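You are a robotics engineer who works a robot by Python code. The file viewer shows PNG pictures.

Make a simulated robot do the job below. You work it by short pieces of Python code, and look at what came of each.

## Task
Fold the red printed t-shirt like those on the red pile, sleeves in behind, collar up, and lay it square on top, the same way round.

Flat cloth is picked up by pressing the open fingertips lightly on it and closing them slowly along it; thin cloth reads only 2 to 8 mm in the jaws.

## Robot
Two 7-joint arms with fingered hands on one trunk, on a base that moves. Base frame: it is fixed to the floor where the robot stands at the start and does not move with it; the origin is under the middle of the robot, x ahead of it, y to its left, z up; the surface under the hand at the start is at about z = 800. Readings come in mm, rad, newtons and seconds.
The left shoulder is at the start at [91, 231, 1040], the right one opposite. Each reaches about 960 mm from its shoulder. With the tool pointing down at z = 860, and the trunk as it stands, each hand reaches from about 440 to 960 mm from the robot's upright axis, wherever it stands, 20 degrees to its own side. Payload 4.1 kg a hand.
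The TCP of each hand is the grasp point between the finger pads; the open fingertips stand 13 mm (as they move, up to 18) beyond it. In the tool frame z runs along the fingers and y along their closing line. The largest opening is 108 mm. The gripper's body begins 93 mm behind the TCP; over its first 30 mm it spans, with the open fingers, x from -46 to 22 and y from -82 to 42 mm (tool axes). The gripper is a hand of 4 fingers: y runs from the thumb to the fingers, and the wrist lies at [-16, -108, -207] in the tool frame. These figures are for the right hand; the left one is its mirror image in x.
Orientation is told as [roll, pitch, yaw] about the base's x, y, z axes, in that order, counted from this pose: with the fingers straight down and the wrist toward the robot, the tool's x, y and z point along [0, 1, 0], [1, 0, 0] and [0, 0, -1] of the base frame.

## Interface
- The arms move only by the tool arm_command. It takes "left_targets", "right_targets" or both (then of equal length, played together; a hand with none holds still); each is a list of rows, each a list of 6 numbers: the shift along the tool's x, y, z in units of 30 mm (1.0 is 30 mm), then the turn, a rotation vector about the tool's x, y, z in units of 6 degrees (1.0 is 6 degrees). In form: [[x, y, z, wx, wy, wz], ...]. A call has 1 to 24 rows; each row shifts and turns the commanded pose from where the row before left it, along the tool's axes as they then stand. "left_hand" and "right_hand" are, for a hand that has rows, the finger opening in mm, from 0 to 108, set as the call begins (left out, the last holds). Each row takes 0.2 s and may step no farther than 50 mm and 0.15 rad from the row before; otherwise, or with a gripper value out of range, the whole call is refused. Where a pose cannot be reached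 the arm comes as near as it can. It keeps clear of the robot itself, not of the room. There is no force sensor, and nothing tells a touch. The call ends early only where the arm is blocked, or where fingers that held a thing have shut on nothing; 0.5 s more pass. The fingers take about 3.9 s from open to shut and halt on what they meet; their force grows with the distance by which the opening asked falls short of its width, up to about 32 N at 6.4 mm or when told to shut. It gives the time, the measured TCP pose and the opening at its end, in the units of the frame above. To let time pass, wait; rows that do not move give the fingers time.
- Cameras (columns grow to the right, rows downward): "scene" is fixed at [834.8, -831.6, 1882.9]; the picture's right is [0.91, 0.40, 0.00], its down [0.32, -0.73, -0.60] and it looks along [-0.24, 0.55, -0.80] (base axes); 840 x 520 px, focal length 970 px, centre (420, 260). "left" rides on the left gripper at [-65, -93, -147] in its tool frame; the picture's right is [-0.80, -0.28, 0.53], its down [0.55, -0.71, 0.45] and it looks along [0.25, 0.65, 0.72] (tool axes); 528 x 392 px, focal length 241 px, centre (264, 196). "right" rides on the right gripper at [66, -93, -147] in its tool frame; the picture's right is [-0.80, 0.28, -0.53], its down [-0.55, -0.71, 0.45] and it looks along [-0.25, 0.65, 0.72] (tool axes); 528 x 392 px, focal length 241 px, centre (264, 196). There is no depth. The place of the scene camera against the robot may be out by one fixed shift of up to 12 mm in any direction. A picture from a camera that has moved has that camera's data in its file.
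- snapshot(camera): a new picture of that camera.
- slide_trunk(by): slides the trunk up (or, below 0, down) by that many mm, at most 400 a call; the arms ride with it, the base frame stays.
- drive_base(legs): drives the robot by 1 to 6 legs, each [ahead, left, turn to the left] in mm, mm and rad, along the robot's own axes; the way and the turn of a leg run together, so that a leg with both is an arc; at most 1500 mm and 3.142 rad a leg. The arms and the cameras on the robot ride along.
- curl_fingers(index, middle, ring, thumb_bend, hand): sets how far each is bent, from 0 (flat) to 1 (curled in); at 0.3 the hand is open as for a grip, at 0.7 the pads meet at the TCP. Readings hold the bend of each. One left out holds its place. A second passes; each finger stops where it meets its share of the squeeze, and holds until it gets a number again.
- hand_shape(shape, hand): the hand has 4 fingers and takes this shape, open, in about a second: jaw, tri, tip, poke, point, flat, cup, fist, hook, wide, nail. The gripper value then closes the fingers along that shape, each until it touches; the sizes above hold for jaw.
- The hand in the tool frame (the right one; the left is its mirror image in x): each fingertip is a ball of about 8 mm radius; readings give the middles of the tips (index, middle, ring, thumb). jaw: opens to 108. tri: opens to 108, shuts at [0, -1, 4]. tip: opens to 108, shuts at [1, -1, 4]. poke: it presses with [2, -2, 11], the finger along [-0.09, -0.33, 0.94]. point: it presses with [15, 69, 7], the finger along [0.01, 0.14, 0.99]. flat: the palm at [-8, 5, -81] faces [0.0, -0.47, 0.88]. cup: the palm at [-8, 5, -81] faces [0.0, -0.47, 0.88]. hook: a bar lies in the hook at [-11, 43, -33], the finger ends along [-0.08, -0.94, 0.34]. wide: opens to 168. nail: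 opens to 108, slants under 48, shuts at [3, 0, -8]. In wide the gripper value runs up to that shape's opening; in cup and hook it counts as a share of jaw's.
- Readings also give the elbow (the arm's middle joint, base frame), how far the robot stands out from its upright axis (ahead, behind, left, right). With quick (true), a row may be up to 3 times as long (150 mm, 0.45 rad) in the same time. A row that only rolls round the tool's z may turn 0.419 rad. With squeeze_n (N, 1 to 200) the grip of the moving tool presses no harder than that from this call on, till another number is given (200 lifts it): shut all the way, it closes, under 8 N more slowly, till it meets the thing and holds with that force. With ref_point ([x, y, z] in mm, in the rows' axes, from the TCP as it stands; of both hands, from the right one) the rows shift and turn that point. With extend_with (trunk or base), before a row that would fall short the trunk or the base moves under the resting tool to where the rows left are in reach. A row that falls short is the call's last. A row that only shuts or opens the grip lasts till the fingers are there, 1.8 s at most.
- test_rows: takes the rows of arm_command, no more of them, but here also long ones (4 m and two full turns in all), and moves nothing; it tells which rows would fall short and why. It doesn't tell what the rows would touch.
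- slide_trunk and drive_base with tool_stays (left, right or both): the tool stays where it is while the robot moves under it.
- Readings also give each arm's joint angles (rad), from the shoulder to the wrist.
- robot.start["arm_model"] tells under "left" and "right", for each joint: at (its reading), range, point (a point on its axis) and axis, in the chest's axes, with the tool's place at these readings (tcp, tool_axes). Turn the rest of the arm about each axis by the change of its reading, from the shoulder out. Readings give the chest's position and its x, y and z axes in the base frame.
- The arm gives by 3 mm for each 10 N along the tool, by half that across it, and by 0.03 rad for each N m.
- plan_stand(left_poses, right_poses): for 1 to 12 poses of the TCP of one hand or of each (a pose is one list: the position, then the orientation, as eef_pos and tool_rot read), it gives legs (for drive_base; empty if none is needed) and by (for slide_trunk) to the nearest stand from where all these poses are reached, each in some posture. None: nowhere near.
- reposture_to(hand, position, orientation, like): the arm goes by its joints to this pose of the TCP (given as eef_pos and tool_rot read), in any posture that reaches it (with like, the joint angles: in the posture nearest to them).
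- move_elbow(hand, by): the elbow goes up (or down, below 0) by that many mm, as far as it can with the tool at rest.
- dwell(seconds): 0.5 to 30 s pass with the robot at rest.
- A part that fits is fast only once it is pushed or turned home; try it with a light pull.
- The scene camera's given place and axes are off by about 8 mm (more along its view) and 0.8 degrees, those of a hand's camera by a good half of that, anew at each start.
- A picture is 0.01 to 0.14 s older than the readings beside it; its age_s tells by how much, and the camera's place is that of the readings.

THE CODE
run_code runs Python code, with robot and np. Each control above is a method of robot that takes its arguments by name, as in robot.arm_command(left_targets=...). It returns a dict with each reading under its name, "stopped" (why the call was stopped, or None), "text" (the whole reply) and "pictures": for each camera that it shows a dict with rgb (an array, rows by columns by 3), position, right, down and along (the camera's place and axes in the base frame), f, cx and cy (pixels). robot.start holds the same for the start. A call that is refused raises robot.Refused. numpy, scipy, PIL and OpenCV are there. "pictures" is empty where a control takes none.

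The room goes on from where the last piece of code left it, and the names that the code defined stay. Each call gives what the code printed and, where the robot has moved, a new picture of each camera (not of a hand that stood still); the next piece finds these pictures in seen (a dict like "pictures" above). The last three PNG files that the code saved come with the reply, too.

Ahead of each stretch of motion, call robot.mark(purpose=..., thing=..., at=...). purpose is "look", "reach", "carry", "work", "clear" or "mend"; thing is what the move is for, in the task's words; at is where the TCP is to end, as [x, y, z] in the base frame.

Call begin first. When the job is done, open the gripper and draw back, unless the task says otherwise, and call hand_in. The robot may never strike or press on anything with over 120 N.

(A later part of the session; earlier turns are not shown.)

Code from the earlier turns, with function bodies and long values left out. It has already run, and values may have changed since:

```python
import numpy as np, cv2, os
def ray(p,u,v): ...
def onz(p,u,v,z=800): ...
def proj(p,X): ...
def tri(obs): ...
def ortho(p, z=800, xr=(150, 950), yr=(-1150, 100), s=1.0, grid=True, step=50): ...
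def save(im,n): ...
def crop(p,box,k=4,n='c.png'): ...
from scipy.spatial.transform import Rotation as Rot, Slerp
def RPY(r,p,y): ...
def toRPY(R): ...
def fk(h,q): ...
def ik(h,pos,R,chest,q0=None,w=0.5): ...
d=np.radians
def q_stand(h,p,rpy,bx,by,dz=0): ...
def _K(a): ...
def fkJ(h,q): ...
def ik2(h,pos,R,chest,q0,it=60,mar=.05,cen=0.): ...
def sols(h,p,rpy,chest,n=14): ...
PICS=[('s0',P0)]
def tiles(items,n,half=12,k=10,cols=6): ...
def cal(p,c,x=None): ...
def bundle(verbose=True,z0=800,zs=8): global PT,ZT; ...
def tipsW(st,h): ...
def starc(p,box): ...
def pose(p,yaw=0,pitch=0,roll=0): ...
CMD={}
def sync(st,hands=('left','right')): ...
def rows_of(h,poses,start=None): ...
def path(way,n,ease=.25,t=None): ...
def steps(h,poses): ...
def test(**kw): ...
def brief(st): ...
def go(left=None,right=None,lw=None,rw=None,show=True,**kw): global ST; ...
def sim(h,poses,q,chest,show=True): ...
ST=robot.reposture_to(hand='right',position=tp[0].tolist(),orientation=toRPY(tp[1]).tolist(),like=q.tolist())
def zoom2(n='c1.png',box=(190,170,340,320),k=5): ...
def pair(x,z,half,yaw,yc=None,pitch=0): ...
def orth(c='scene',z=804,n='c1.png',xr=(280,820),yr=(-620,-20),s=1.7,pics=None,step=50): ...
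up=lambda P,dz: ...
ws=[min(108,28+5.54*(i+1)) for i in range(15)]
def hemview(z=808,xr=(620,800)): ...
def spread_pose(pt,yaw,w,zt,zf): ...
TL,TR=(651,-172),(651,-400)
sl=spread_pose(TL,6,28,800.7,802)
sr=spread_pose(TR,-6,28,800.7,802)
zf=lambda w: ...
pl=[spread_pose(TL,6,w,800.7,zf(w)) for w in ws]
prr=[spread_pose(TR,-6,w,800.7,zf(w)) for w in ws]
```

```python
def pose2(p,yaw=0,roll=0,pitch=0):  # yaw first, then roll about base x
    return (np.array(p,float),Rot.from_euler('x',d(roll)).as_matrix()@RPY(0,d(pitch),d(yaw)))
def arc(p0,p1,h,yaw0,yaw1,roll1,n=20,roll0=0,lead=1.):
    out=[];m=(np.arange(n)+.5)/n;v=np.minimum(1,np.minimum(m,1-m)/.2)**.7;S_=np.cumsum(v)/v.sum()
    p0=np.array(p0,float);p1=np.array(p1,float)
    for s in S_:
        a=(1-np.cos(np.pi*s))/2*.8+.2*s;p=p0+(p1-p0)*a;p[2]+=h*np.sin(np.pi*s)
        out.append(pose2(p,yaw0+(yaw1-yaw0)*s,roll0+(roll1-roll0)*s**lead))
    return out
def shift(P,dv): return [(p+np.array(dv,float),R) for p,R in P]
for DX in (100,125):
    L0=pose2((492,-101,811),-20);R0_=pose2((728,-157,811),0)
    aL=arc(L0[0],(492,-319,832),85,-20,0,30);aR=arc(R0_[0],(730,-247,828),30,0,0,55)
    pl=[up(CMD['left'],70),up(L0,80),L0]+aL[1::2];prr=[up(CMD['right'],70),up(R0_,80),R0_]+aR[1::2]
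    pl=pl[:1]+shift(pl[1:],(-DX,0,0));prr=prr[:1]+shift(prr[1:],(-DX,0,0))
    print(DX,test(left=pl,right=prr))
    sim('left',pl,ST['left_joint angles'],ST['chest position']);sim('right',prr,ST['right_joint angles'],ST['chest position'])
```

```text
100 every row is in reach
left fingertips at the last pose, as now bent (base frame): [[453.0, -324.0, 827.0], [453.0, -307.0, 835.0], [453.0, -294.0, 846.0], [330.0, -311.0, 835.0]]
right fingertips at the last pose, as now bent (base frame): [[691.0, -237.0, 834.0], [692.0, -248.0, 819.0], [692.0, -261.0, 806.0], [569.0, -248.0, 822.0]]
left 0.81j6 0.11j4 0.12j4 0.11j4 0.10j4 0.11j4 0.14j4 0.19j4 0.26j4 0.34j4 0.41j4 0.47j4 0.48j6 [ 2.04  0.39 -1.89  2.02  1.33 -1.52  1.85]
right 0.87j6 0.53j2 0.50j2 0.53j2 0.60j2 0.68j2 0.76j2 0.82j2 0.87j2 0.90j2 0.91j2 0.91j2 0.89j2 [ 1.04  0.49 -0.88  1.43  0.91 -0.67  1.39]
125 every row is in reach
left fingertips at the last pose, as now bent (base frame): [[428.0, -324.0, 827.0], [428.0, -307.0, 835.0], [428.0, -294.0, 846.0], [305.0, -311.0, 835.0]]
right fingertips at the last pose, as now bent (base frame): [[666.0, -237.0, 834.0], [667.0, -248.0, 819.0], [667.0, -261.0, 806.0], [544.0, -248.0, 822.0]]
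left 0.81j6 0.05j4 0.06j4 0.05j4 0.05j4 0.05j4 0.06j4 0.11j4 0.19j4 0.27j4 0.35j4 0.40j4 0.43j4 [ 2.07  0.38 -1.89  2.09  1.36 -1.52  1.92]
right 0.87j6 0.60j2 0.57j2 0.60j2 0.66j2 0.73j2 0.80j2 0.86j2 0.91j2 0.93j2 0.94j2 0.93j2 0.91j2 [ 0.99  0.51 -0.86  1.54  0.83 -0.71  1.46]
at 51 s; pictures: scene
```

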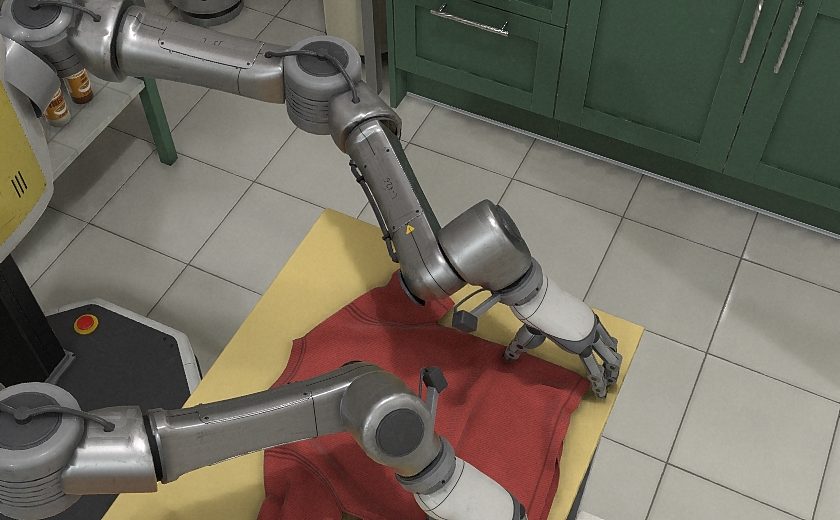

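```python
def caps(h,q,chest):
    x,R,P,_=fkJ(h,q);P=P+chest;x=x+chest;sx=1 if h=='right' else -1
    T=lambda a,b,c:x+R@np.array([sx*a,b,c])
    return {'upper':(P[2],P[3],55),'fore':(P[3],P[5],48),'wrist':(P[5],P[5],80),'hand':(P[6],T(-12,-20,-100),45),'fing':(T(-8,10,-80),T(-8,0,-20),45),'cam':(T(66,-93,-150),T(66,-93,-150),30)}
def segd(a,b,c,e):
    t=np.linspace(0,1,12)[:,None];A=a+(b-a)*t;B=c+(e-c)*t
    return np.linalg.norm(A[:,None]-B[None],axis=2).min()
def clear(pl,prr,chest=None,ql=None,qr=None):
    chest=np.array(ST['chest position'] if chest is None else chest,float)
    ql=np.array(ST['left_joint angles'] if ql is None else ql);qr=np.array(ST['right_joint angles'] if qr is None else qr);out=[];low=1e9
    for a,b in zip(pl,prr):
        ql,e1,_=ik2('left',*a,chest,ql,cen=.15,it=30);qr,e2,_=ik2('right',*b,chest,qr,cen=.15,it=30)
        A=caps('left',ql,chest);B=caps('right',qr,chest)
        m=min((segd(*A[i][:2],*B[j][:2])-A[i][2]-B[j][2],i,j) for i in A for j in B)
        for C in (A,B):
            for k in ('upper','fore','wrist','hand','cam'): low=min(low,min(C[k][0][2],C[k][1][2])-C[k][2])
        out.append(f"{m[0]:.0f}:{m[1]}/{m[2]}"+('!' if max(e1,e2)>2 else ''))
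    print(' '.join(out),'lowest',round(low))
for DX in (60,80,100):
  for yawR in (0,15):
    aL=arc(L0[0],(492,-319,832),85,-20,0,30);aR=arc(R0_[0],(730,-247,828),30,yawR,0,55)
    pl=[L0]+aL[1::2];prr=[pose2(R0_[0],yawR)]+aR[1::2]
    print(DX,yawR);clear(shift(pl,(-DX,0,0)),shift(prr,(-DX,0,0)))
```

```text
60 0
61:fing/wrist! 60:fing/wrist 52:fing/wrist 43:fing/wrist 34:fing/wrist 27:fing/wrist 21:fing/wrist 18:fing/wrist 16:fing/wrist 17:fing/wrist 18:fing/wrist lowest 831
60 15
63:fing/cam 61:fing/cam 56:fing/cam 52:fing/cam 45:fing/wrist 35:fing/wrist 27:fing/wrist 21:fing/wrist 18:fing/wrist 18:fing/wrist 18:fing/wrist lowest 831
80 0
63:fing/wrist 60:fing/wrist 52:fing/wrist 43:fing/wrist 34:fing/wrist 27:fing/wrist 21:fing/wrist 18:fing/wrist 16:fing/wrist 17:fing/wrist 18:fing/wrist lowest 831
80 15
63:fing/cam 61:fing/cam 56:fing/cam 52:fing/cam 45:fing/wrist 35:fing/wrist 27:fing/wrist 21:fing/wrist 18:fing/wrist 18:fing/wrist 18:fing/wrist lowest 831
100 0
63:fing/wrist 60:fing/wrist 52:fing/wrist 43:fing/wrist 34:fing/wrist 27:fing/wrist 21:fing/wrist 18:fing/wrist 16:fing/wrist 17:fing/wrist 18:fing/wrist lowest 831
100 15
63:fing/cam 61:fing/cam 56:fing/cam 52:fing/cam 45:fing/wrist 35:fing/wrist 27:fing/wrist 21:fing/wrist 18:fing/wrist 18:fing/wrist 18:fing/wrist lowest 828
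at 51 s; pictures: none, as the robot has not moved
```

```python
DX=90
robot.mark(purpose="clear",thing="hem of the red printed t-shirt",at=[705,-400,860])
go(path([CMD['left'],(CMD['left'][0]+[-6,0,48],CMD['left'][1])],4),path([CMD['right'],(CMD['right'][0]+[-6,0,48],CMD['right'][1])],4),show=False)
robot.mark(purpose="reach",thing="left sleeve and left hem corner of the red printed t-shirt",at=[728,-157,880])
ST=robot.hand_shape(shape='tip',hand='right');print(ST['right_fingertips'],ST['right_bend'],ST['right_width'])
pl=path([CMD['left'],pose((560,-110,900),-8),pose2((492-DX,-101,885),-20)],16);prr=path([CMD['right'],pose((690,-340,885),0),pose2((728-DX,-157,880),0)],16,t=[0,1.3,3])
clear(pl[::2],prr[::2]);tx=test(left=pl,right=prr);print(tx,steps('left',pl),steps('right',prr))
if tx.startswith('every'):
    go(pl,prr,36,30)
    c0={h:CMD[h] for h in CMD};b0=np.array(ST['robot x, y, heading'])
    ST=robot.drive_base(legs=[[DX,0,0]]);print(ST['robot x, y, heading'],ST['stopped']);sync(ST);brief(ST);print(ST['right_fingertips'])
```

```text
[[0.1, 61.0, 2.8], [-10.0, -3.8, -45.8], [-26.4, -7.8, -56.0], [-6.4, -60.6, 1.9]] [0.31, 0.9, 0.93, 0.31] 100.1
32:cam/cam 47:cam/cam 70:cam/cam 92:cam/cam 78:fing/cam 56:fing/cam 53:fing/cam 60:fing/wrist lowest 917
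every row is in reach
left fingertips at the last pose, as now bent (base frame): [[457.0, -129.0, 883.0], [463.0, -112.0, 882.0], [469.0, -96.0, 885.0], [346.0, -72.0, 884.0]]
right fingertips at the last pose, as now bent (base frame): [[699.0, -156.0, 879.0], [634.0, -166.0, 932.0], [630.0, -183.0, 940.0], [577.0, -163.0, 879.0]] (np.float64(25.7), np.float64(0.038)) (np.float64(28.6), np.float64(0.019))
t 57.5 stopped None trunk [-165.2, -305.2, 1013.5]
left [401.8 -99.6 886.1] err [-0.2  1.4  1.1] rpy [ -0.2  -0.1 -20.2] w 37.4 tipz [874.5 874.2 878.6 874.2] q [ 1.23  1.35 -1.07  2.38  1.12 -1.19  1.07]
right [ 638.  -156.4  881.7] err [-0.   0.6  1.7] rpy [ 0.4 -0.1  0. ] w 28.4 tipz [869.3 925.7 933.  870.9] q [ 1.74  0.12 -1.44  0.84  1.18 -1.2   1.19]
[-82.5, -304.4, 0.002] None
t 58.8 stopped None trunk [-77.3, -305.1, 1013.6]
left [488.6 -99.3 887.8] err [0. 0. 0.] rpy [ -0.1  -0.3 -20.1] w 37.4 tipz [876.2 876.  880.4 875.9] q [ 1.23  1.35 -1.07  2.38  1.12 -1.19  1.07]
right [ 725.3 -155.8  884.8] err [0. 0. 0.] rpy [ 0.4 -0.2  0.1] w 28.4 tipz [872.5 928.8 936.1 874. ] q [ 1.74  0.12 -1.44  0.85  1.18 -1.2   1.2 ]
[[-0.2, 21.3, 4.4], [-9.6, -3.8, -52.1], [-26.7, -7.9, -59.5], [-1.2, -22.6, 2.7]]
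at 59 s; pictures: scene, right, left
```

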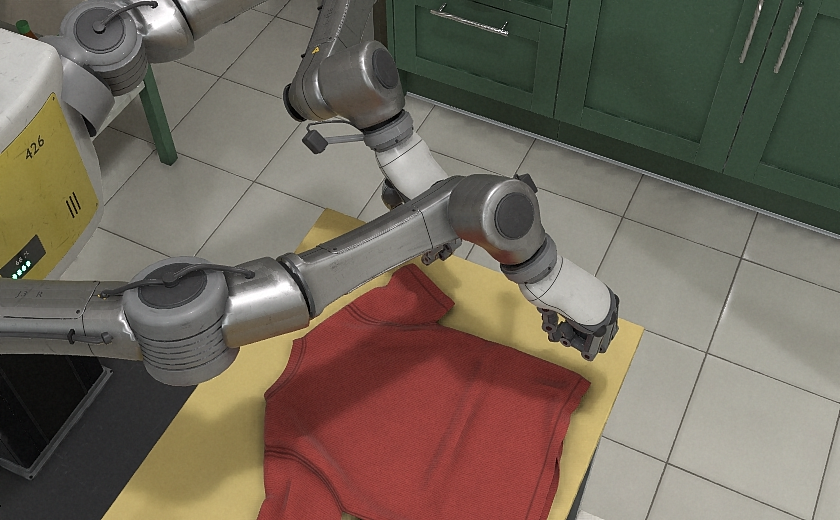

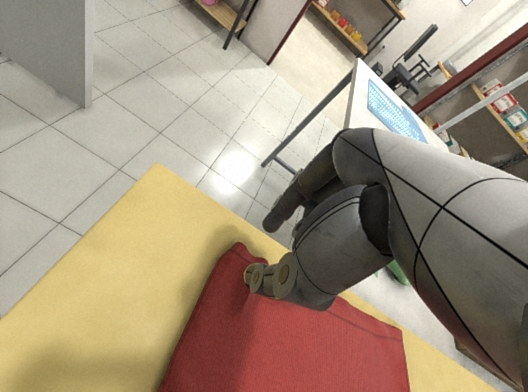

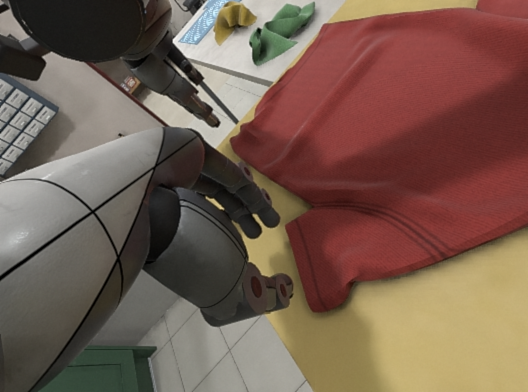

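```python
P6=dict(seen);PICS.append(('s6',P6))
orth(z=803,xr=(340,800),yr=(-540,-40),s=2.2,step=20)
orth('left',z=804,n='c2.png',xr=(380,800),yr=(-540,-40),s=2.2,step=20)
orth('right',z=804,n='c3.png',xr=(620,800),yr=(-340,-100),s=4,step=20)
```

```text
at 59 s; pictures: c1.png, c2.png, c3.png
```

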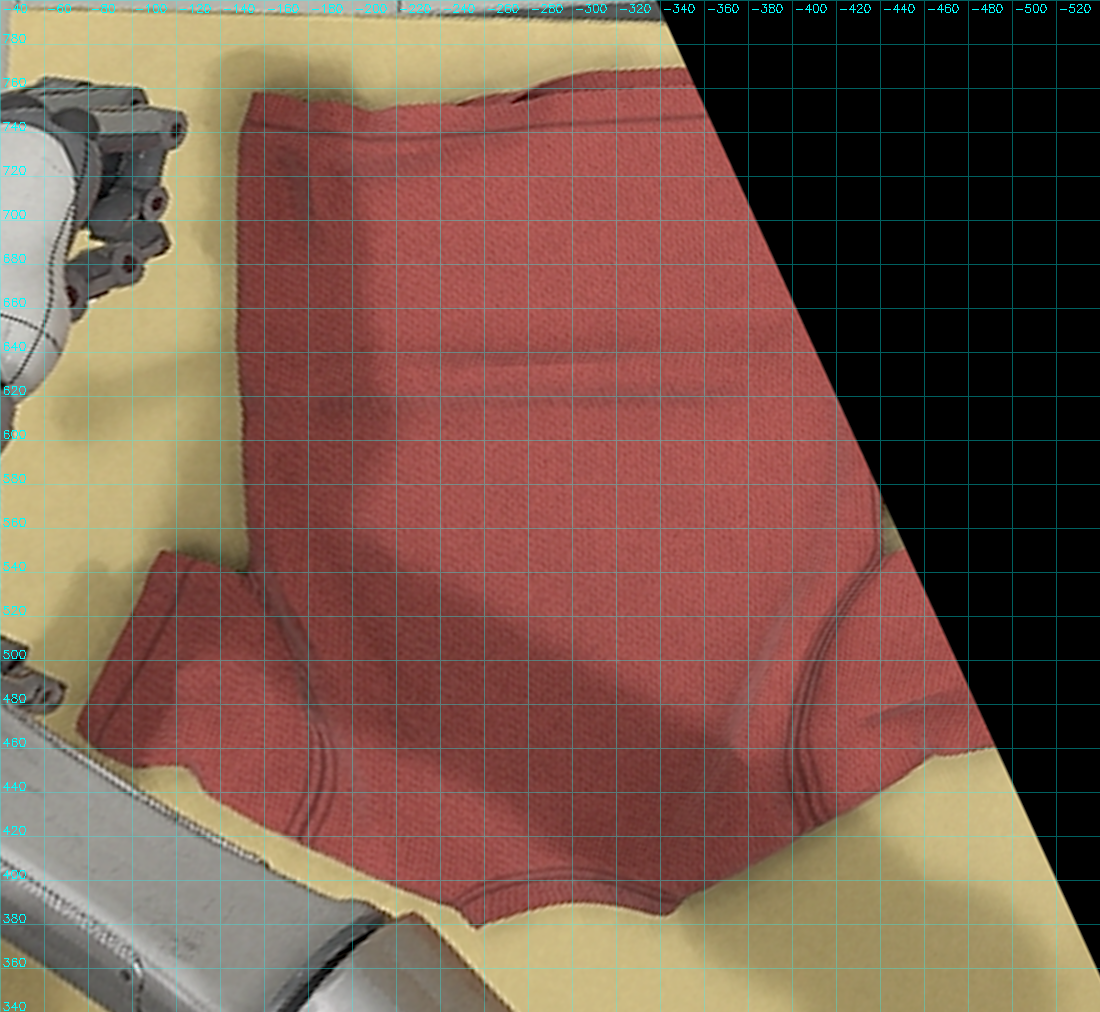

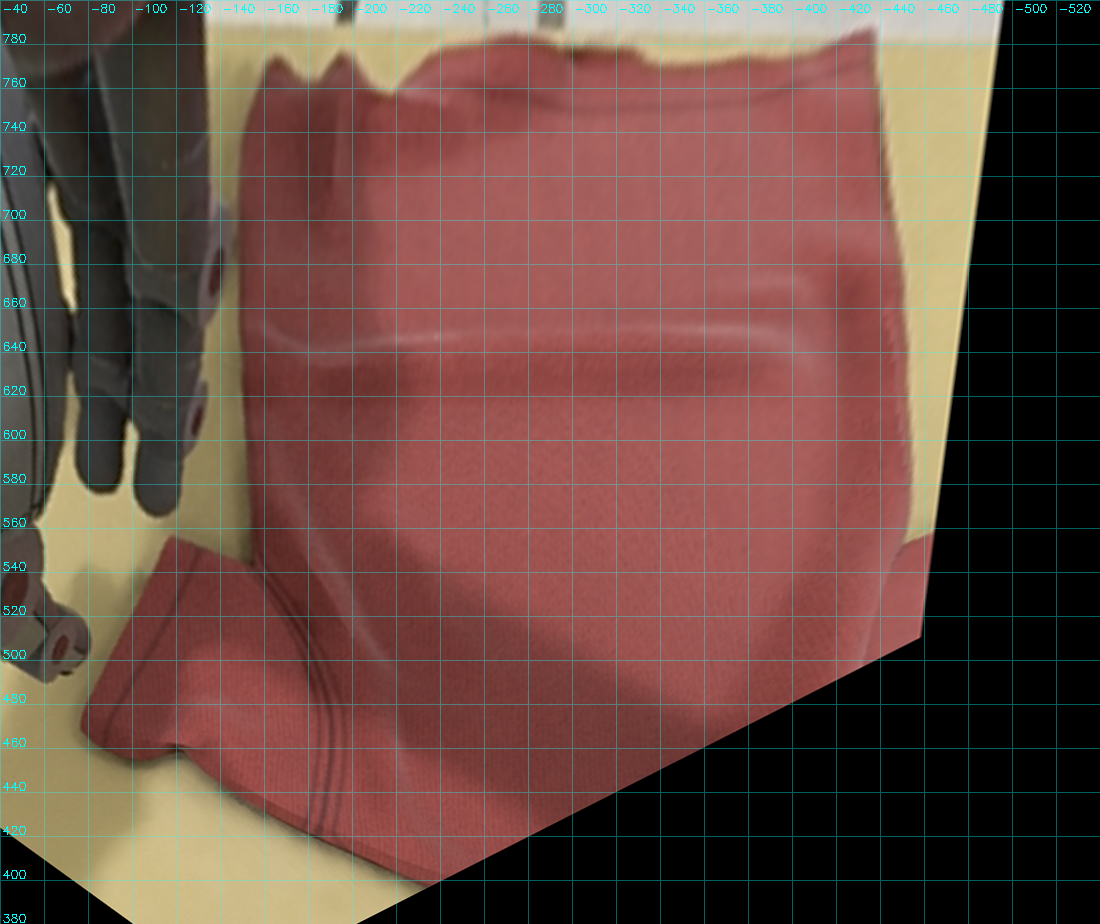

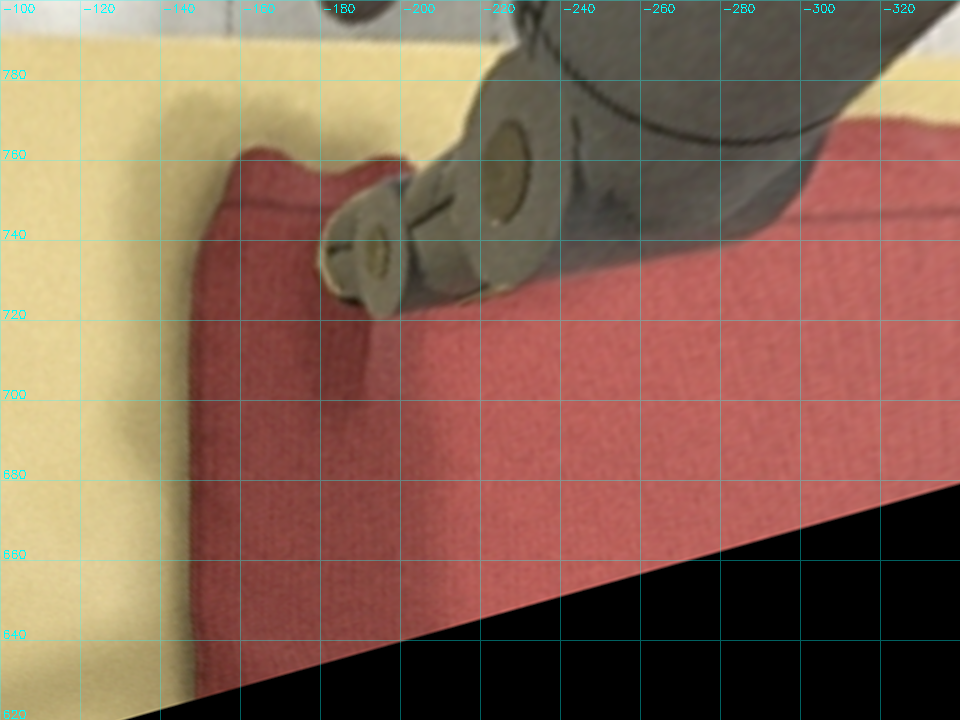

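```python
L0=pose2((493,-103,811.5),-24,0,-1);R0_=pose2((724,-157.5,811),0,0,-2)
robot.mark(purpose="reach",thing="left sleeve and left hem corner of the red printed t-shirt",at=[724,-157,811])
go(path([CMD['left'],up(L0,15),L0],8),path([CMD['right'],up(R0_,15),R0_],8))
robot.mark(purpose="work",thing="fold the left side of the red printed t-shirt in",at=[718,-157,811])
L1=L0;R1=(R0_[0]+[-6,0,0],R0_[1])
go([L1]*9,path([R0_,R1],5,ease=0)+[R1]*4,0,0);print(ST['left_fingertips'],ST['right_fingertips'])
```

```text
t 60.8 stopped None trunk [-77.5, -305.7, 1013.9]
left [ 494.3 -103.5  813.8] err [ 1.3 -0.5  2.3] rpy [  0.   -1.  -23.9] w 37.8 tipz [802.5 802.3 806.7 801.6] q [ 1.07  1.29 -1.13  2.35  0.91 -1.09  1.04]
right [ 724.7 -158.3  814.3] err [ 0.7 -0.8  3.3] rpy [-0.1 -1.7  0.1] w 29.2 tipz [802.5 858.3 865.6 802.7] q [ 1.64  0.11 -1.48  0.9   1.05 -1.14  1.29]
t 63.1 stopped None trunk [-77.7, -305.7, 1013.6]
left [ 494.6 -103.5  814.1] err [ 1.6 -0.5  2.6] rpy [  0.   -1.  -23.9] w 0.0 tipz [801.1 801.5 805.4 802.8] q [ 1.07  1.29 -1.13  2.35  0.91 -1.09  1.04]
right [ 718.8 -158.1  813.9] err [ 0.8 -0.6  2.9] rpy [-0.1 -1.9  0. ] w 0.0 tipz [802.4 864.5 872.7 802.7] q [ 1.63  0.13 -1.48  0.95  1.04 -1.16  1.32]
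[[-4.1, 3.8, 5.1], [10.0, 2.2, 4.6], [27.2, -0.5, 0.7], [0.3, -11.5, 3.1]] [[2.1, 2.3, 3.6], [-9.5, -4.9, -58.8], [-27.0, -6.7, -67.0], [-0.1, -12.3, 2.8]]
at 63 s; pictures: scene, right, left
```

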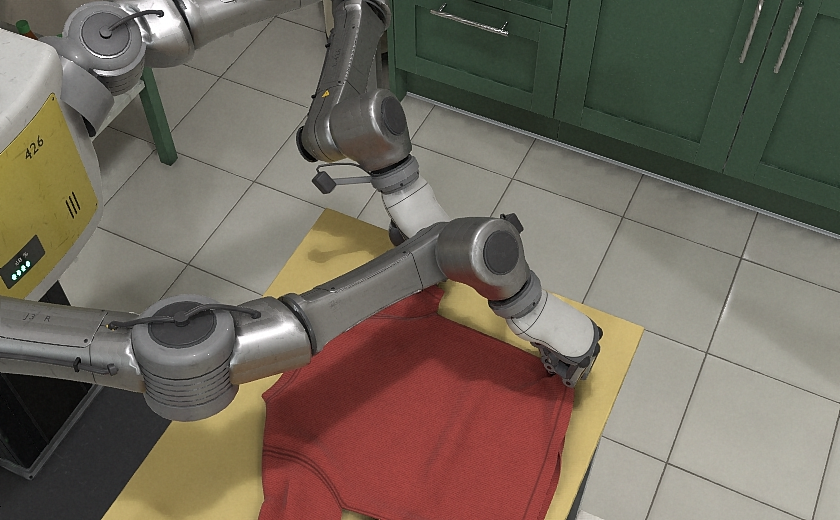

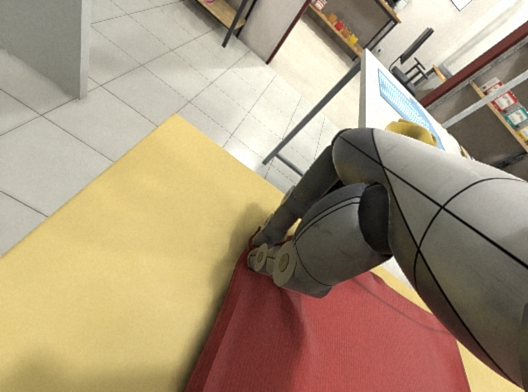

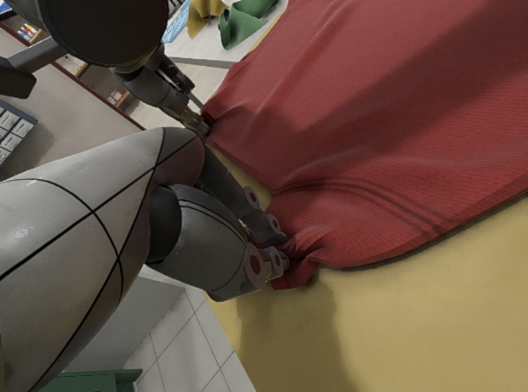

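```python
zoom2('c2.png')
aL=arc(L1[0],(488,-322,838),92,-24,2,28,n=20);aR=arc(R1[0],(722,-258,826),34,0,8,58,n=20)
clear(aL[1::2],aR[1::2]);tx=test(left=aL,right=aR);print(tx,steps('left',aL),steps('right',aR))
if tx.startswith('every'):
    robot.mark(purpose="work",thing="fold the left side of the red printed t-shirt in",at=aL[-1][0].round().tolist())
    go(aL[:11],aR[:11])
```

```text
52:fing/wrist 45:fing/wrist 38:fing/wrist 32:fing/wrist 29:fing/wrist 27:fing/wrist 26:fing/wrist 26:fing/wrist 28:fing/wrist 29:fing/wrist lowest 822
every row is in reach
left fingertips at the last pose, as now bent (base frame): [[494.0, -328.0, 828.0], [489.0, -311.0, 839.0], [489.0, -299.0, 849.0], [481.0, -322.0, 833.0]]
right fingertips at the last pose, as now bent (base frame): [[725.0, -253.0, 823.0], [722.0, -317.0, 848.0], [722.0, -332.0, 838.0], [712.0, -256.0, 821.0]] (np.float64(20.0), np.float64(0.04)) (np.float64(9.0), np.float64(0.061))
t 67.2 stopped None trunk [-75.0, -306.8, 1014.0]
left [ 492.1 -232.4  915.9] err [ 2.  -0.9 -1.5] rpy [15.4  2.8 -9.3] w 0.0 tipz [900.  907.7 914.5 905.4] q [ 1.56  0.83 -1.22  2.25  1.12 -1.77  1.43]
right [ 721.9 -216.7  850.1] err [ 1.6 -0.2 -3.1] rpy [32.4 -2.3  3.6] w 0.0 tipz [840.1 889.9 887.4 838.8] q [ 1.42  0.53 -1.28  1.39  0.99 -0.78  1.48]
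at 67 s; pictures: scene, right, left, c2.png
```

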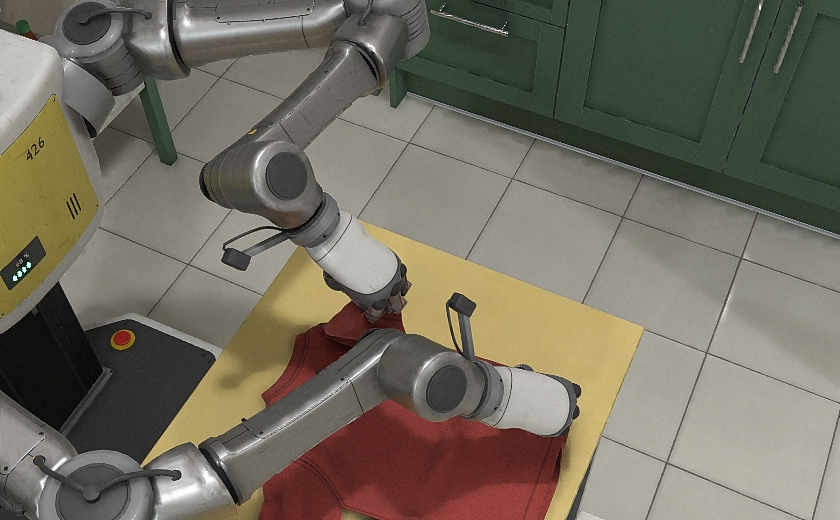

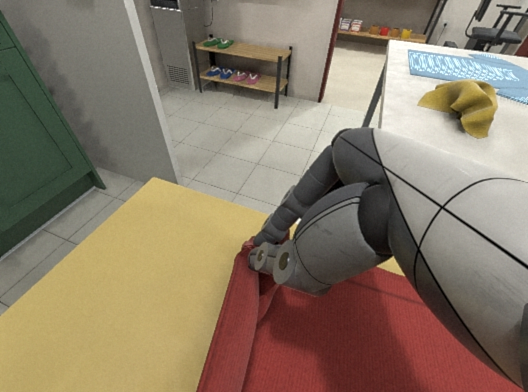

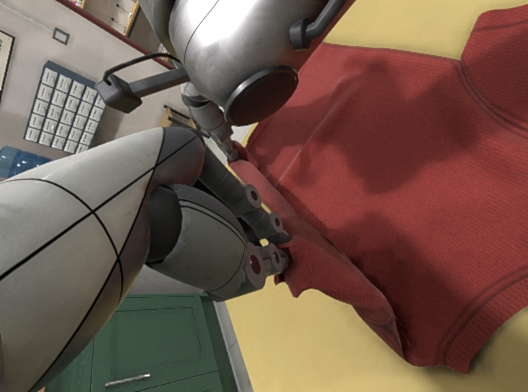

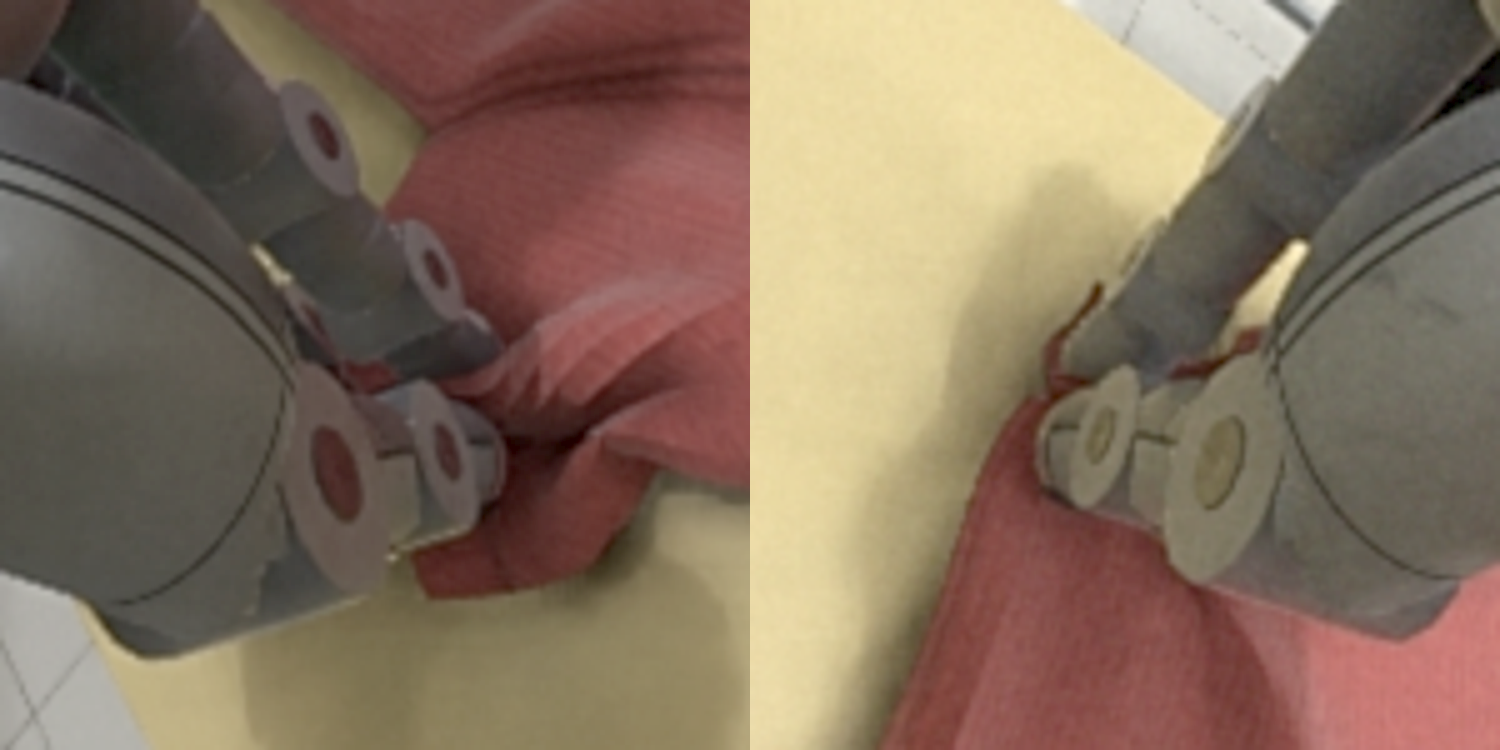

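```python
ch=np.array(ST['chest position']);q=np.array(ST['right_joint angles']);x,R,P,J=fkJ('right',q);A=J[3:].T/200
o,dv=ray(cal(seen['left'],'left'),262,95)
for j in (4,5,6):
    M=np.stack([A[j],-dv],1);s_=np.linalg.lstsq(M,o-(P[j]+ch),rcond=None)[0]
    print(j+1,s_.round(),np.linalg.norm(P[j]+ch+A[j]*s_[0]-o-dv*s_[1]).round(),(P[j]+ch).round(),A[j].round(2))
for a in aR[11:]:
    q,e,_=ik2('right',*a,ch,q,cen=.1,it=30)
x,R,P,J=fkJ('right',q);A=J[3:].T/200;print((P[5]+ch).round(),A[5].round(2),(P[6]+ch).round(),A[6].round(2))
```

```text
5 [227. 170.] 31.0 [ 464. -527.  997.] [ 0.43  0.9  -0.05]
6 [-99. 154.] 5.0 [ 612. -347. 1018.] [ 0.8  -0.35  0.49]
7 [ 75. 309.] 58.0 [ 645. -322.  982.] [ 0.61  0.46 -0.65]
[ 617. -450.  909.] [ 0.8  -0.58  0.17] [ 650. -410.  890.] [ 0.6   0.72 -0.35]
at 67 s; pictures: none, as the robot has not moved
```

```python
def caps(h,q,chest):
    x,R,P,J=fkJ(h,q);A=J[3:].T/200;P=P+chest;x=x+chest;sx=1 if h=='right' else -1
    T=lambda a,b,c:x+R@np.array([sx*a,b,c])
    return {'upper':(P[2],P[3],55),'fore':(P[3],P[5]-sx*55*A[5],42),'wrist':(P[5]-sx*75*A[5],P[5]+sx*20*A[5],47),'w7':(P[6],P[5]-sx*25*A[6],47),
     'hand':(P[6],T(-12,0,-105),38),'fing':(T(5,30,-85),T(5,25,-30),18),'fing2':(T(-30,30,-85),T(-30,25,-30),18),'thumb':(T(0,-55,-110),T(0,-15,-10),18),'cam':(T(66,-93,-155),T(66,-93,-155),24)}
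im=seen['scene']['rgb'].copy();ps=cal(seen['scene'],'scene')
for h in ('left','right'):
    for k,(a,b,rr) in caps(h,np.array(ST[h+'_joint angles']),ch).items():
        for X in (a,b):
            uv=proj(ps,X);cv2.circle(im,tuple(uv.round().astype(int).tolist()),int(rr*ps['f']/((X-ps['position'])@ps['along'])),(0,255,255),1)
save(cv2.resize(im,None,fx=1.7,fy=1.7),'c1.png')
clear(aL[10:],aR[10:])
for rl,rr,xl,yr in [(0,45,484,8),(-5,45,482,0),(0,50,482,20),(-10,50,482,0)]:
    bL=path([aL[10],pose2((486,-285,895),-3,(15+rl)/2-3),pose2((xl,-322,838),0,rl)],9);bR=path([aR[10],pose2((724,-243,843),(4+yr)/2,(32+rr)/2),pose2((726,-258,826),yr,rr)],9)
    print(rl,rr,xl,yr);clear(bL,bR)
```

```text
3:fing/wrist 2:fing/wrist -0:fing/wrist -2:fing/wrist -4:fing/wrist -6:fing/wrist -7:fing/wrist -8:fing/wrist -8:fing/wrist -8:fing/wrist lowest 828
0 45 484 8
5:fing/wrist 7:fing/wrist 9:fing/wrist 11:fing/wrist 12:fing/wrist 11:fing/wrist 11:fing/wrist 10:fing/wrist 11:fing/wrist lowest 854
-5 45 482 0
5:fing/wrist 6:fing/wrist 7:fing/wrist 8:fing/wrist 8:fing/wrist 8:fing/wrist 8:fing/wrist 9:fing/wrist 9:fing/wrist lowest 854
0 50 482 20
6:fing/wrist 12:fing/wrist 17:fing/wrist 22:fing/wrist 26:fing/wrist 29:fing/wrist 31:fing/wrist 32:fing/wrist 33:fing/wrist lowest 847
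-10 50 482 0
5:fing/wrist 8:fing/wrist 12:fing/wrist 14:fing/wrist 16:fing/wrist 17:fing/wrist 19:fing/wrist 21:fing/wrist 21:fing/wrist lowest 846
at 67 s; pictures: c1.png
```

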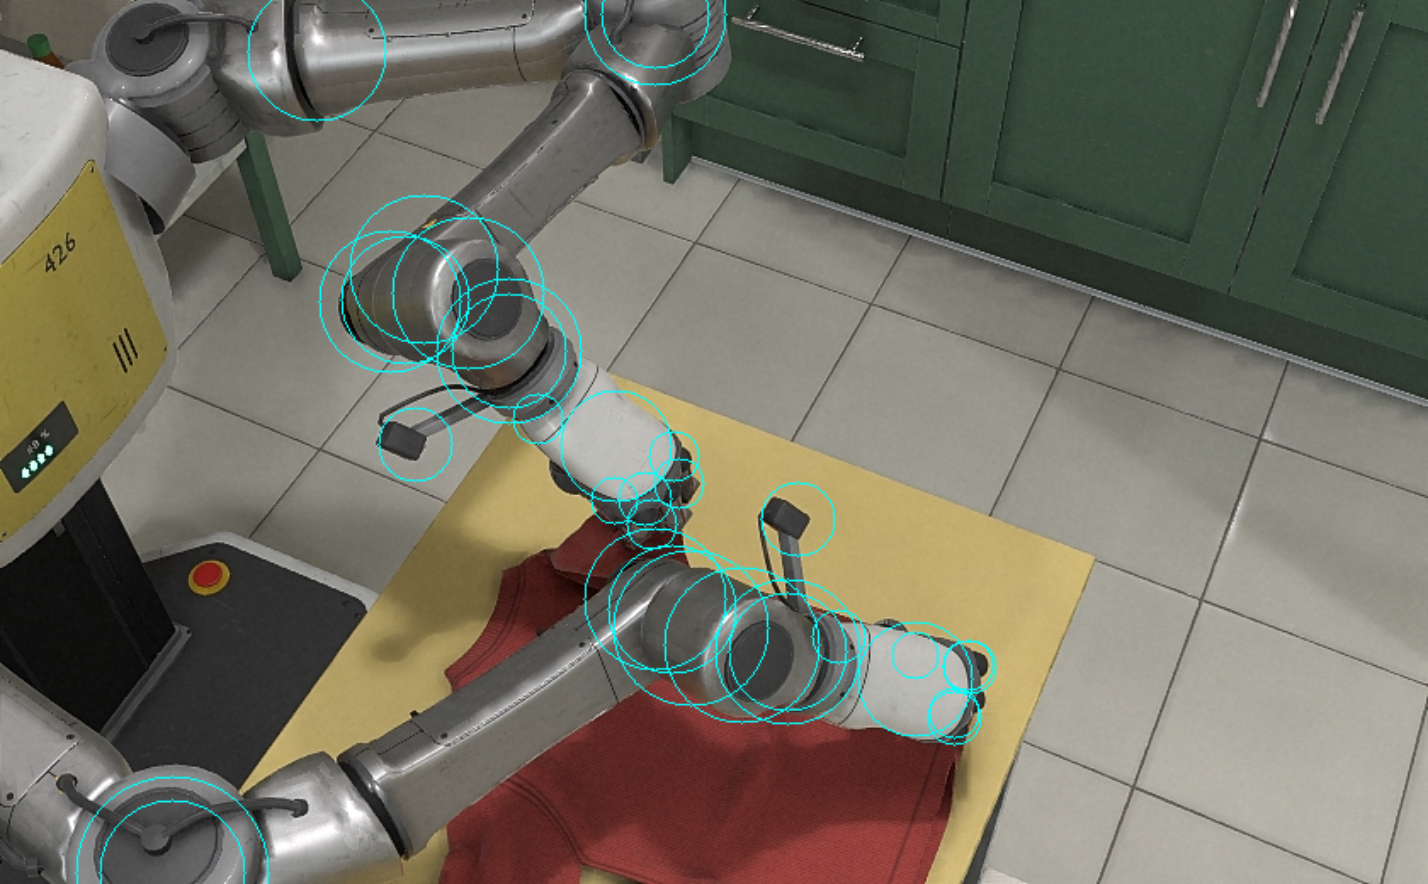

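```python
bL=path([aL[10],pose2((487,-285,895),-3,11),pose2((484,-322,836),0,12)],10);bR=path([aR[10],pose2((723,-243,843),15,46),pose2((724,-258,826),22,56)],10)
clear(bL,bR);tx=test(left=bL,right=bR);print(tx)
if tx.startswith('every'):
    robot.mark(purpose="work",thing="fold the left side of the red printed t-shirt in",at=[484,-322,836])
    go(bL,bR)
```

```text
6:fing/wrist 9:fing/wrist 14:fing/wrist 18:fing/wrist 23:fing/wrist 25:fing/wrist 26:fing/wrist 26:fing/wrist 26:fing/wrist 27:fing/wrist lowest 837
every row is in reach
left fingertips at the last pose, as now bent (base frame): [[490.0, -330.0, 828.0], [486.0, -311.0, 834.0], [486.0, -296.0, 840.0], [477.0, -323.0, 832.0]]
right fingertips at the last pose, as now bent (base frame): [[728.0, -253.0, 824.0], [727.0, -316.0, 850.0], [732.0, -331.0, 841.0], [715.0, -257.0, 819.0]]
t 70.4 stopped None trunk [-75.1, -307.6, 1013.6]
left [ 486.3 -323.2  834.4] err [ 2.3 -1.2 -1.6] rpy [12.1  0.2 -0.1] w 0.0 tipz [819.1 825.6 831.4 823.4] q [ 1.61  0.58 -1.46  2.13  1.02 -1.74  1.81]
right [ 726.  -258.   824.6] err [ 2.  -0.  -1.4] rpy [ 54.  -17.7  12.7] w 0.0 tipz [817.5 843.1 834.2 814.5] q [ 1.24  0.65 -1.3   1.38  1.29 -0.1   1.04]
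at 70 s; pictures: scene, right, left
```

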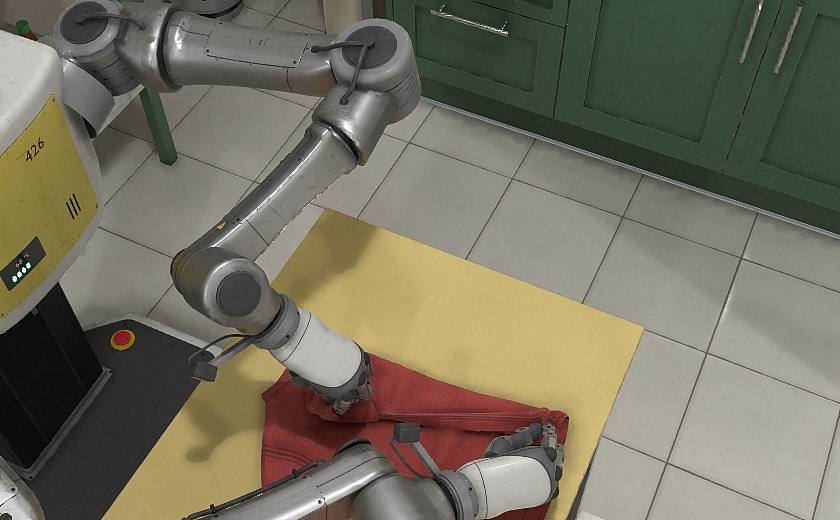

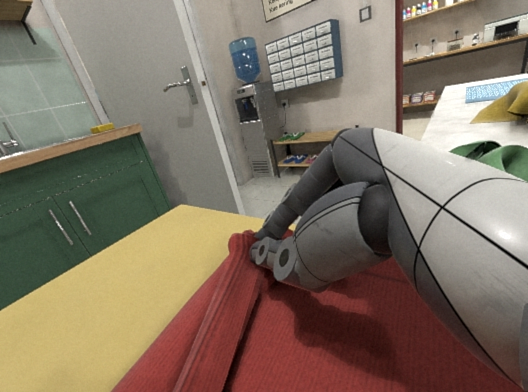

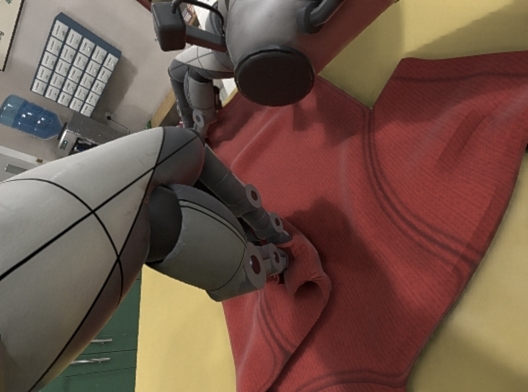

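```python
orth(z=807,xr=(340,800),yr=(-540,-140),s=2.4,step=20)
crop(seen['scene'],(250,320,600,500),4,'c2.png');zoom2('c3.png',box=(130,190,330,390),k=4)
```

```text
at 70 s; pictures: c1.png, c2.png, c3.png
```

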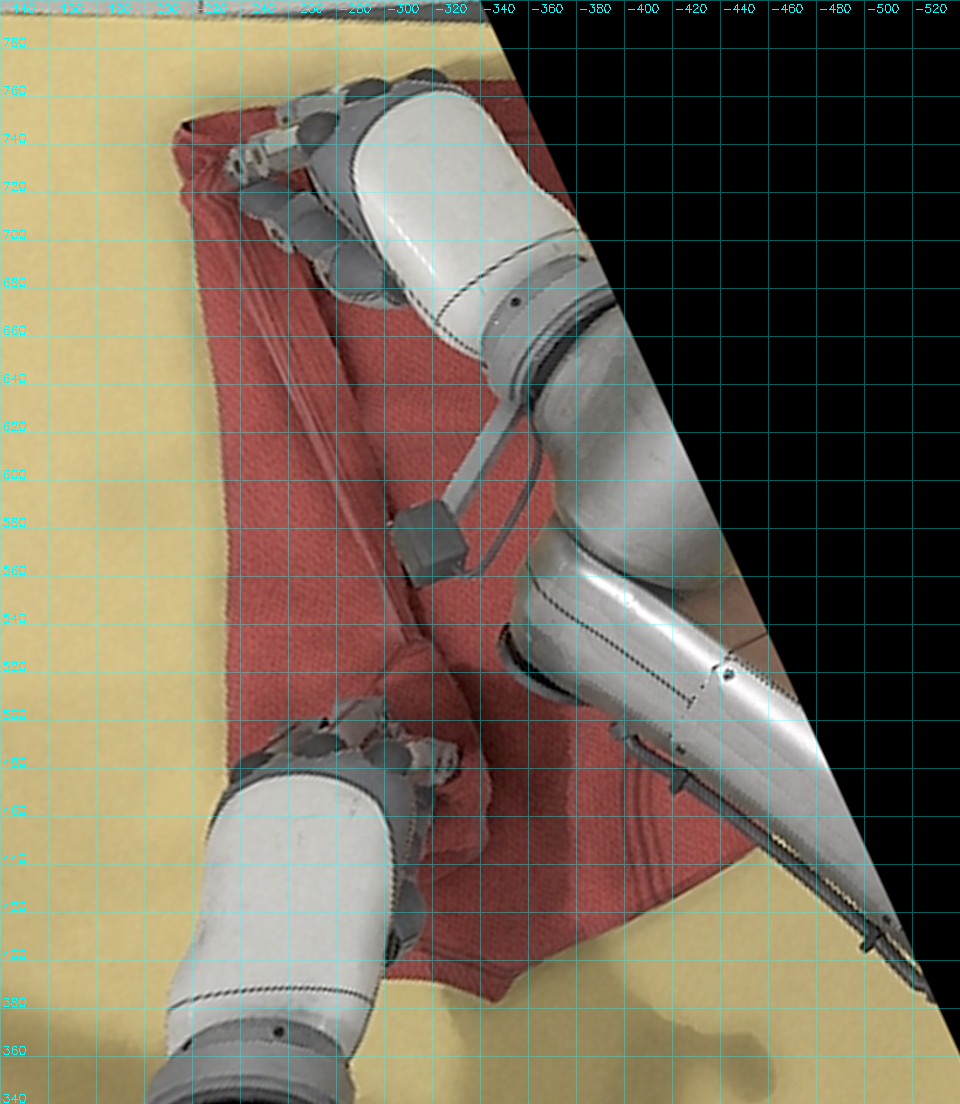

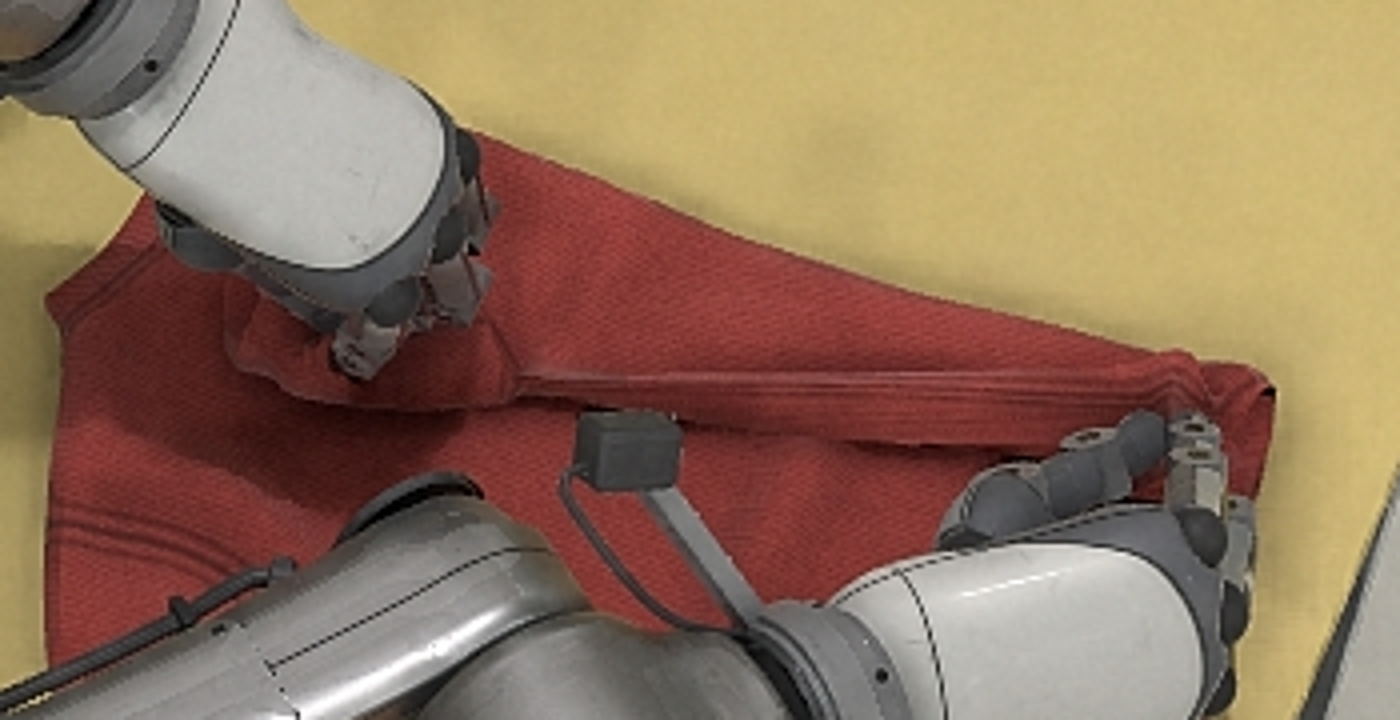

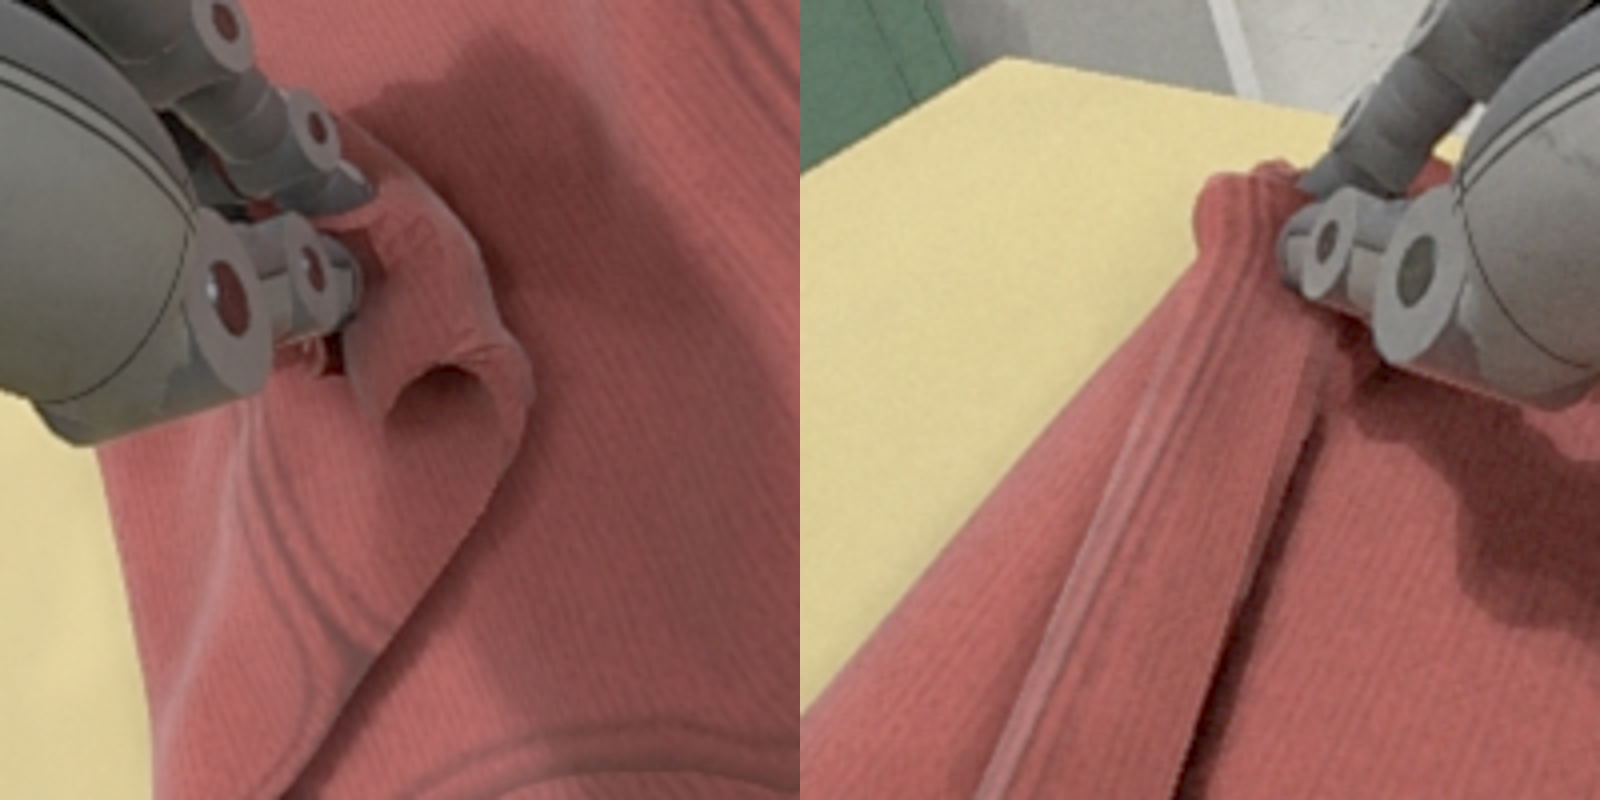

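```python
cL=path([CMD['left'],pose2((487,-275,900),-10,8),pose2((489,-225,928),-18,3),pose2((490,-203,926),-22,0)],10)+path([pose2((490,-203,926),-22,0),pose2((489,-240,910),-22,10),pose2((487,-268,878),-22,20)],8)
R2=pose2((714,-260,826),22,58)
cR=path([CMD['right'],R2],6)+[R2]*12
clear(cL[1::2],cR[1::2]);tx=test(left=cL,right=cR);print(tx)
if tx.startswith('every'):
    robot.mark(purpose="mend",thing="left fold of the red printed t-shirt",at=[487,-268,878])
    go(cL,cR)
```

```text
44:fing/wrist 72:fing/wrist 101:fing/cam 130:fing/cam 145:fing/cam 129:fing/cam 106:fing/cam 84:fing/cam 70:fing/wrist lowest 834
every row is in reach
left fingertips at the last pose, as now bent (base frame): [[489.0, -277.0, 869.0], [493.0, -258.0, 878.0], [499.0, -246.0, 885.0], [480.0, -266.0, 875.0]]
right fingertips at the last pose, as now bent (base frame): [[721.0, -253.0, 825.0], [716.0, -319.0, 848.0], [722.0, -334.0, 839.0], [709.0, -259.0, 821.0]]
t 74.5 stopped None trunk [-75.1, -307.4, 1013.7]
left [ 489.  -269.8  877. ] err [ 2.  -1.8 -1. ] rpy [ 18.5   7.8 -20.9] w 0.0 tipz [860.4 869.4 877.  867.3] q [ 1.64  0.77 -1.39  2.2   1.13 -1.59  1.3 ]
right [ 714.6 -259.3  823.9] err [ 0.6  0.7 -2.1] rpy [ 55.8 -18.2  12.2] w 0.0 tipz [817.1 840.5 831.2 813.8] q [ 1.16  0.65 -1.21  1.43  1.19 -0.13  1.07]
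at 75 s; pictures: scene, right, left
```

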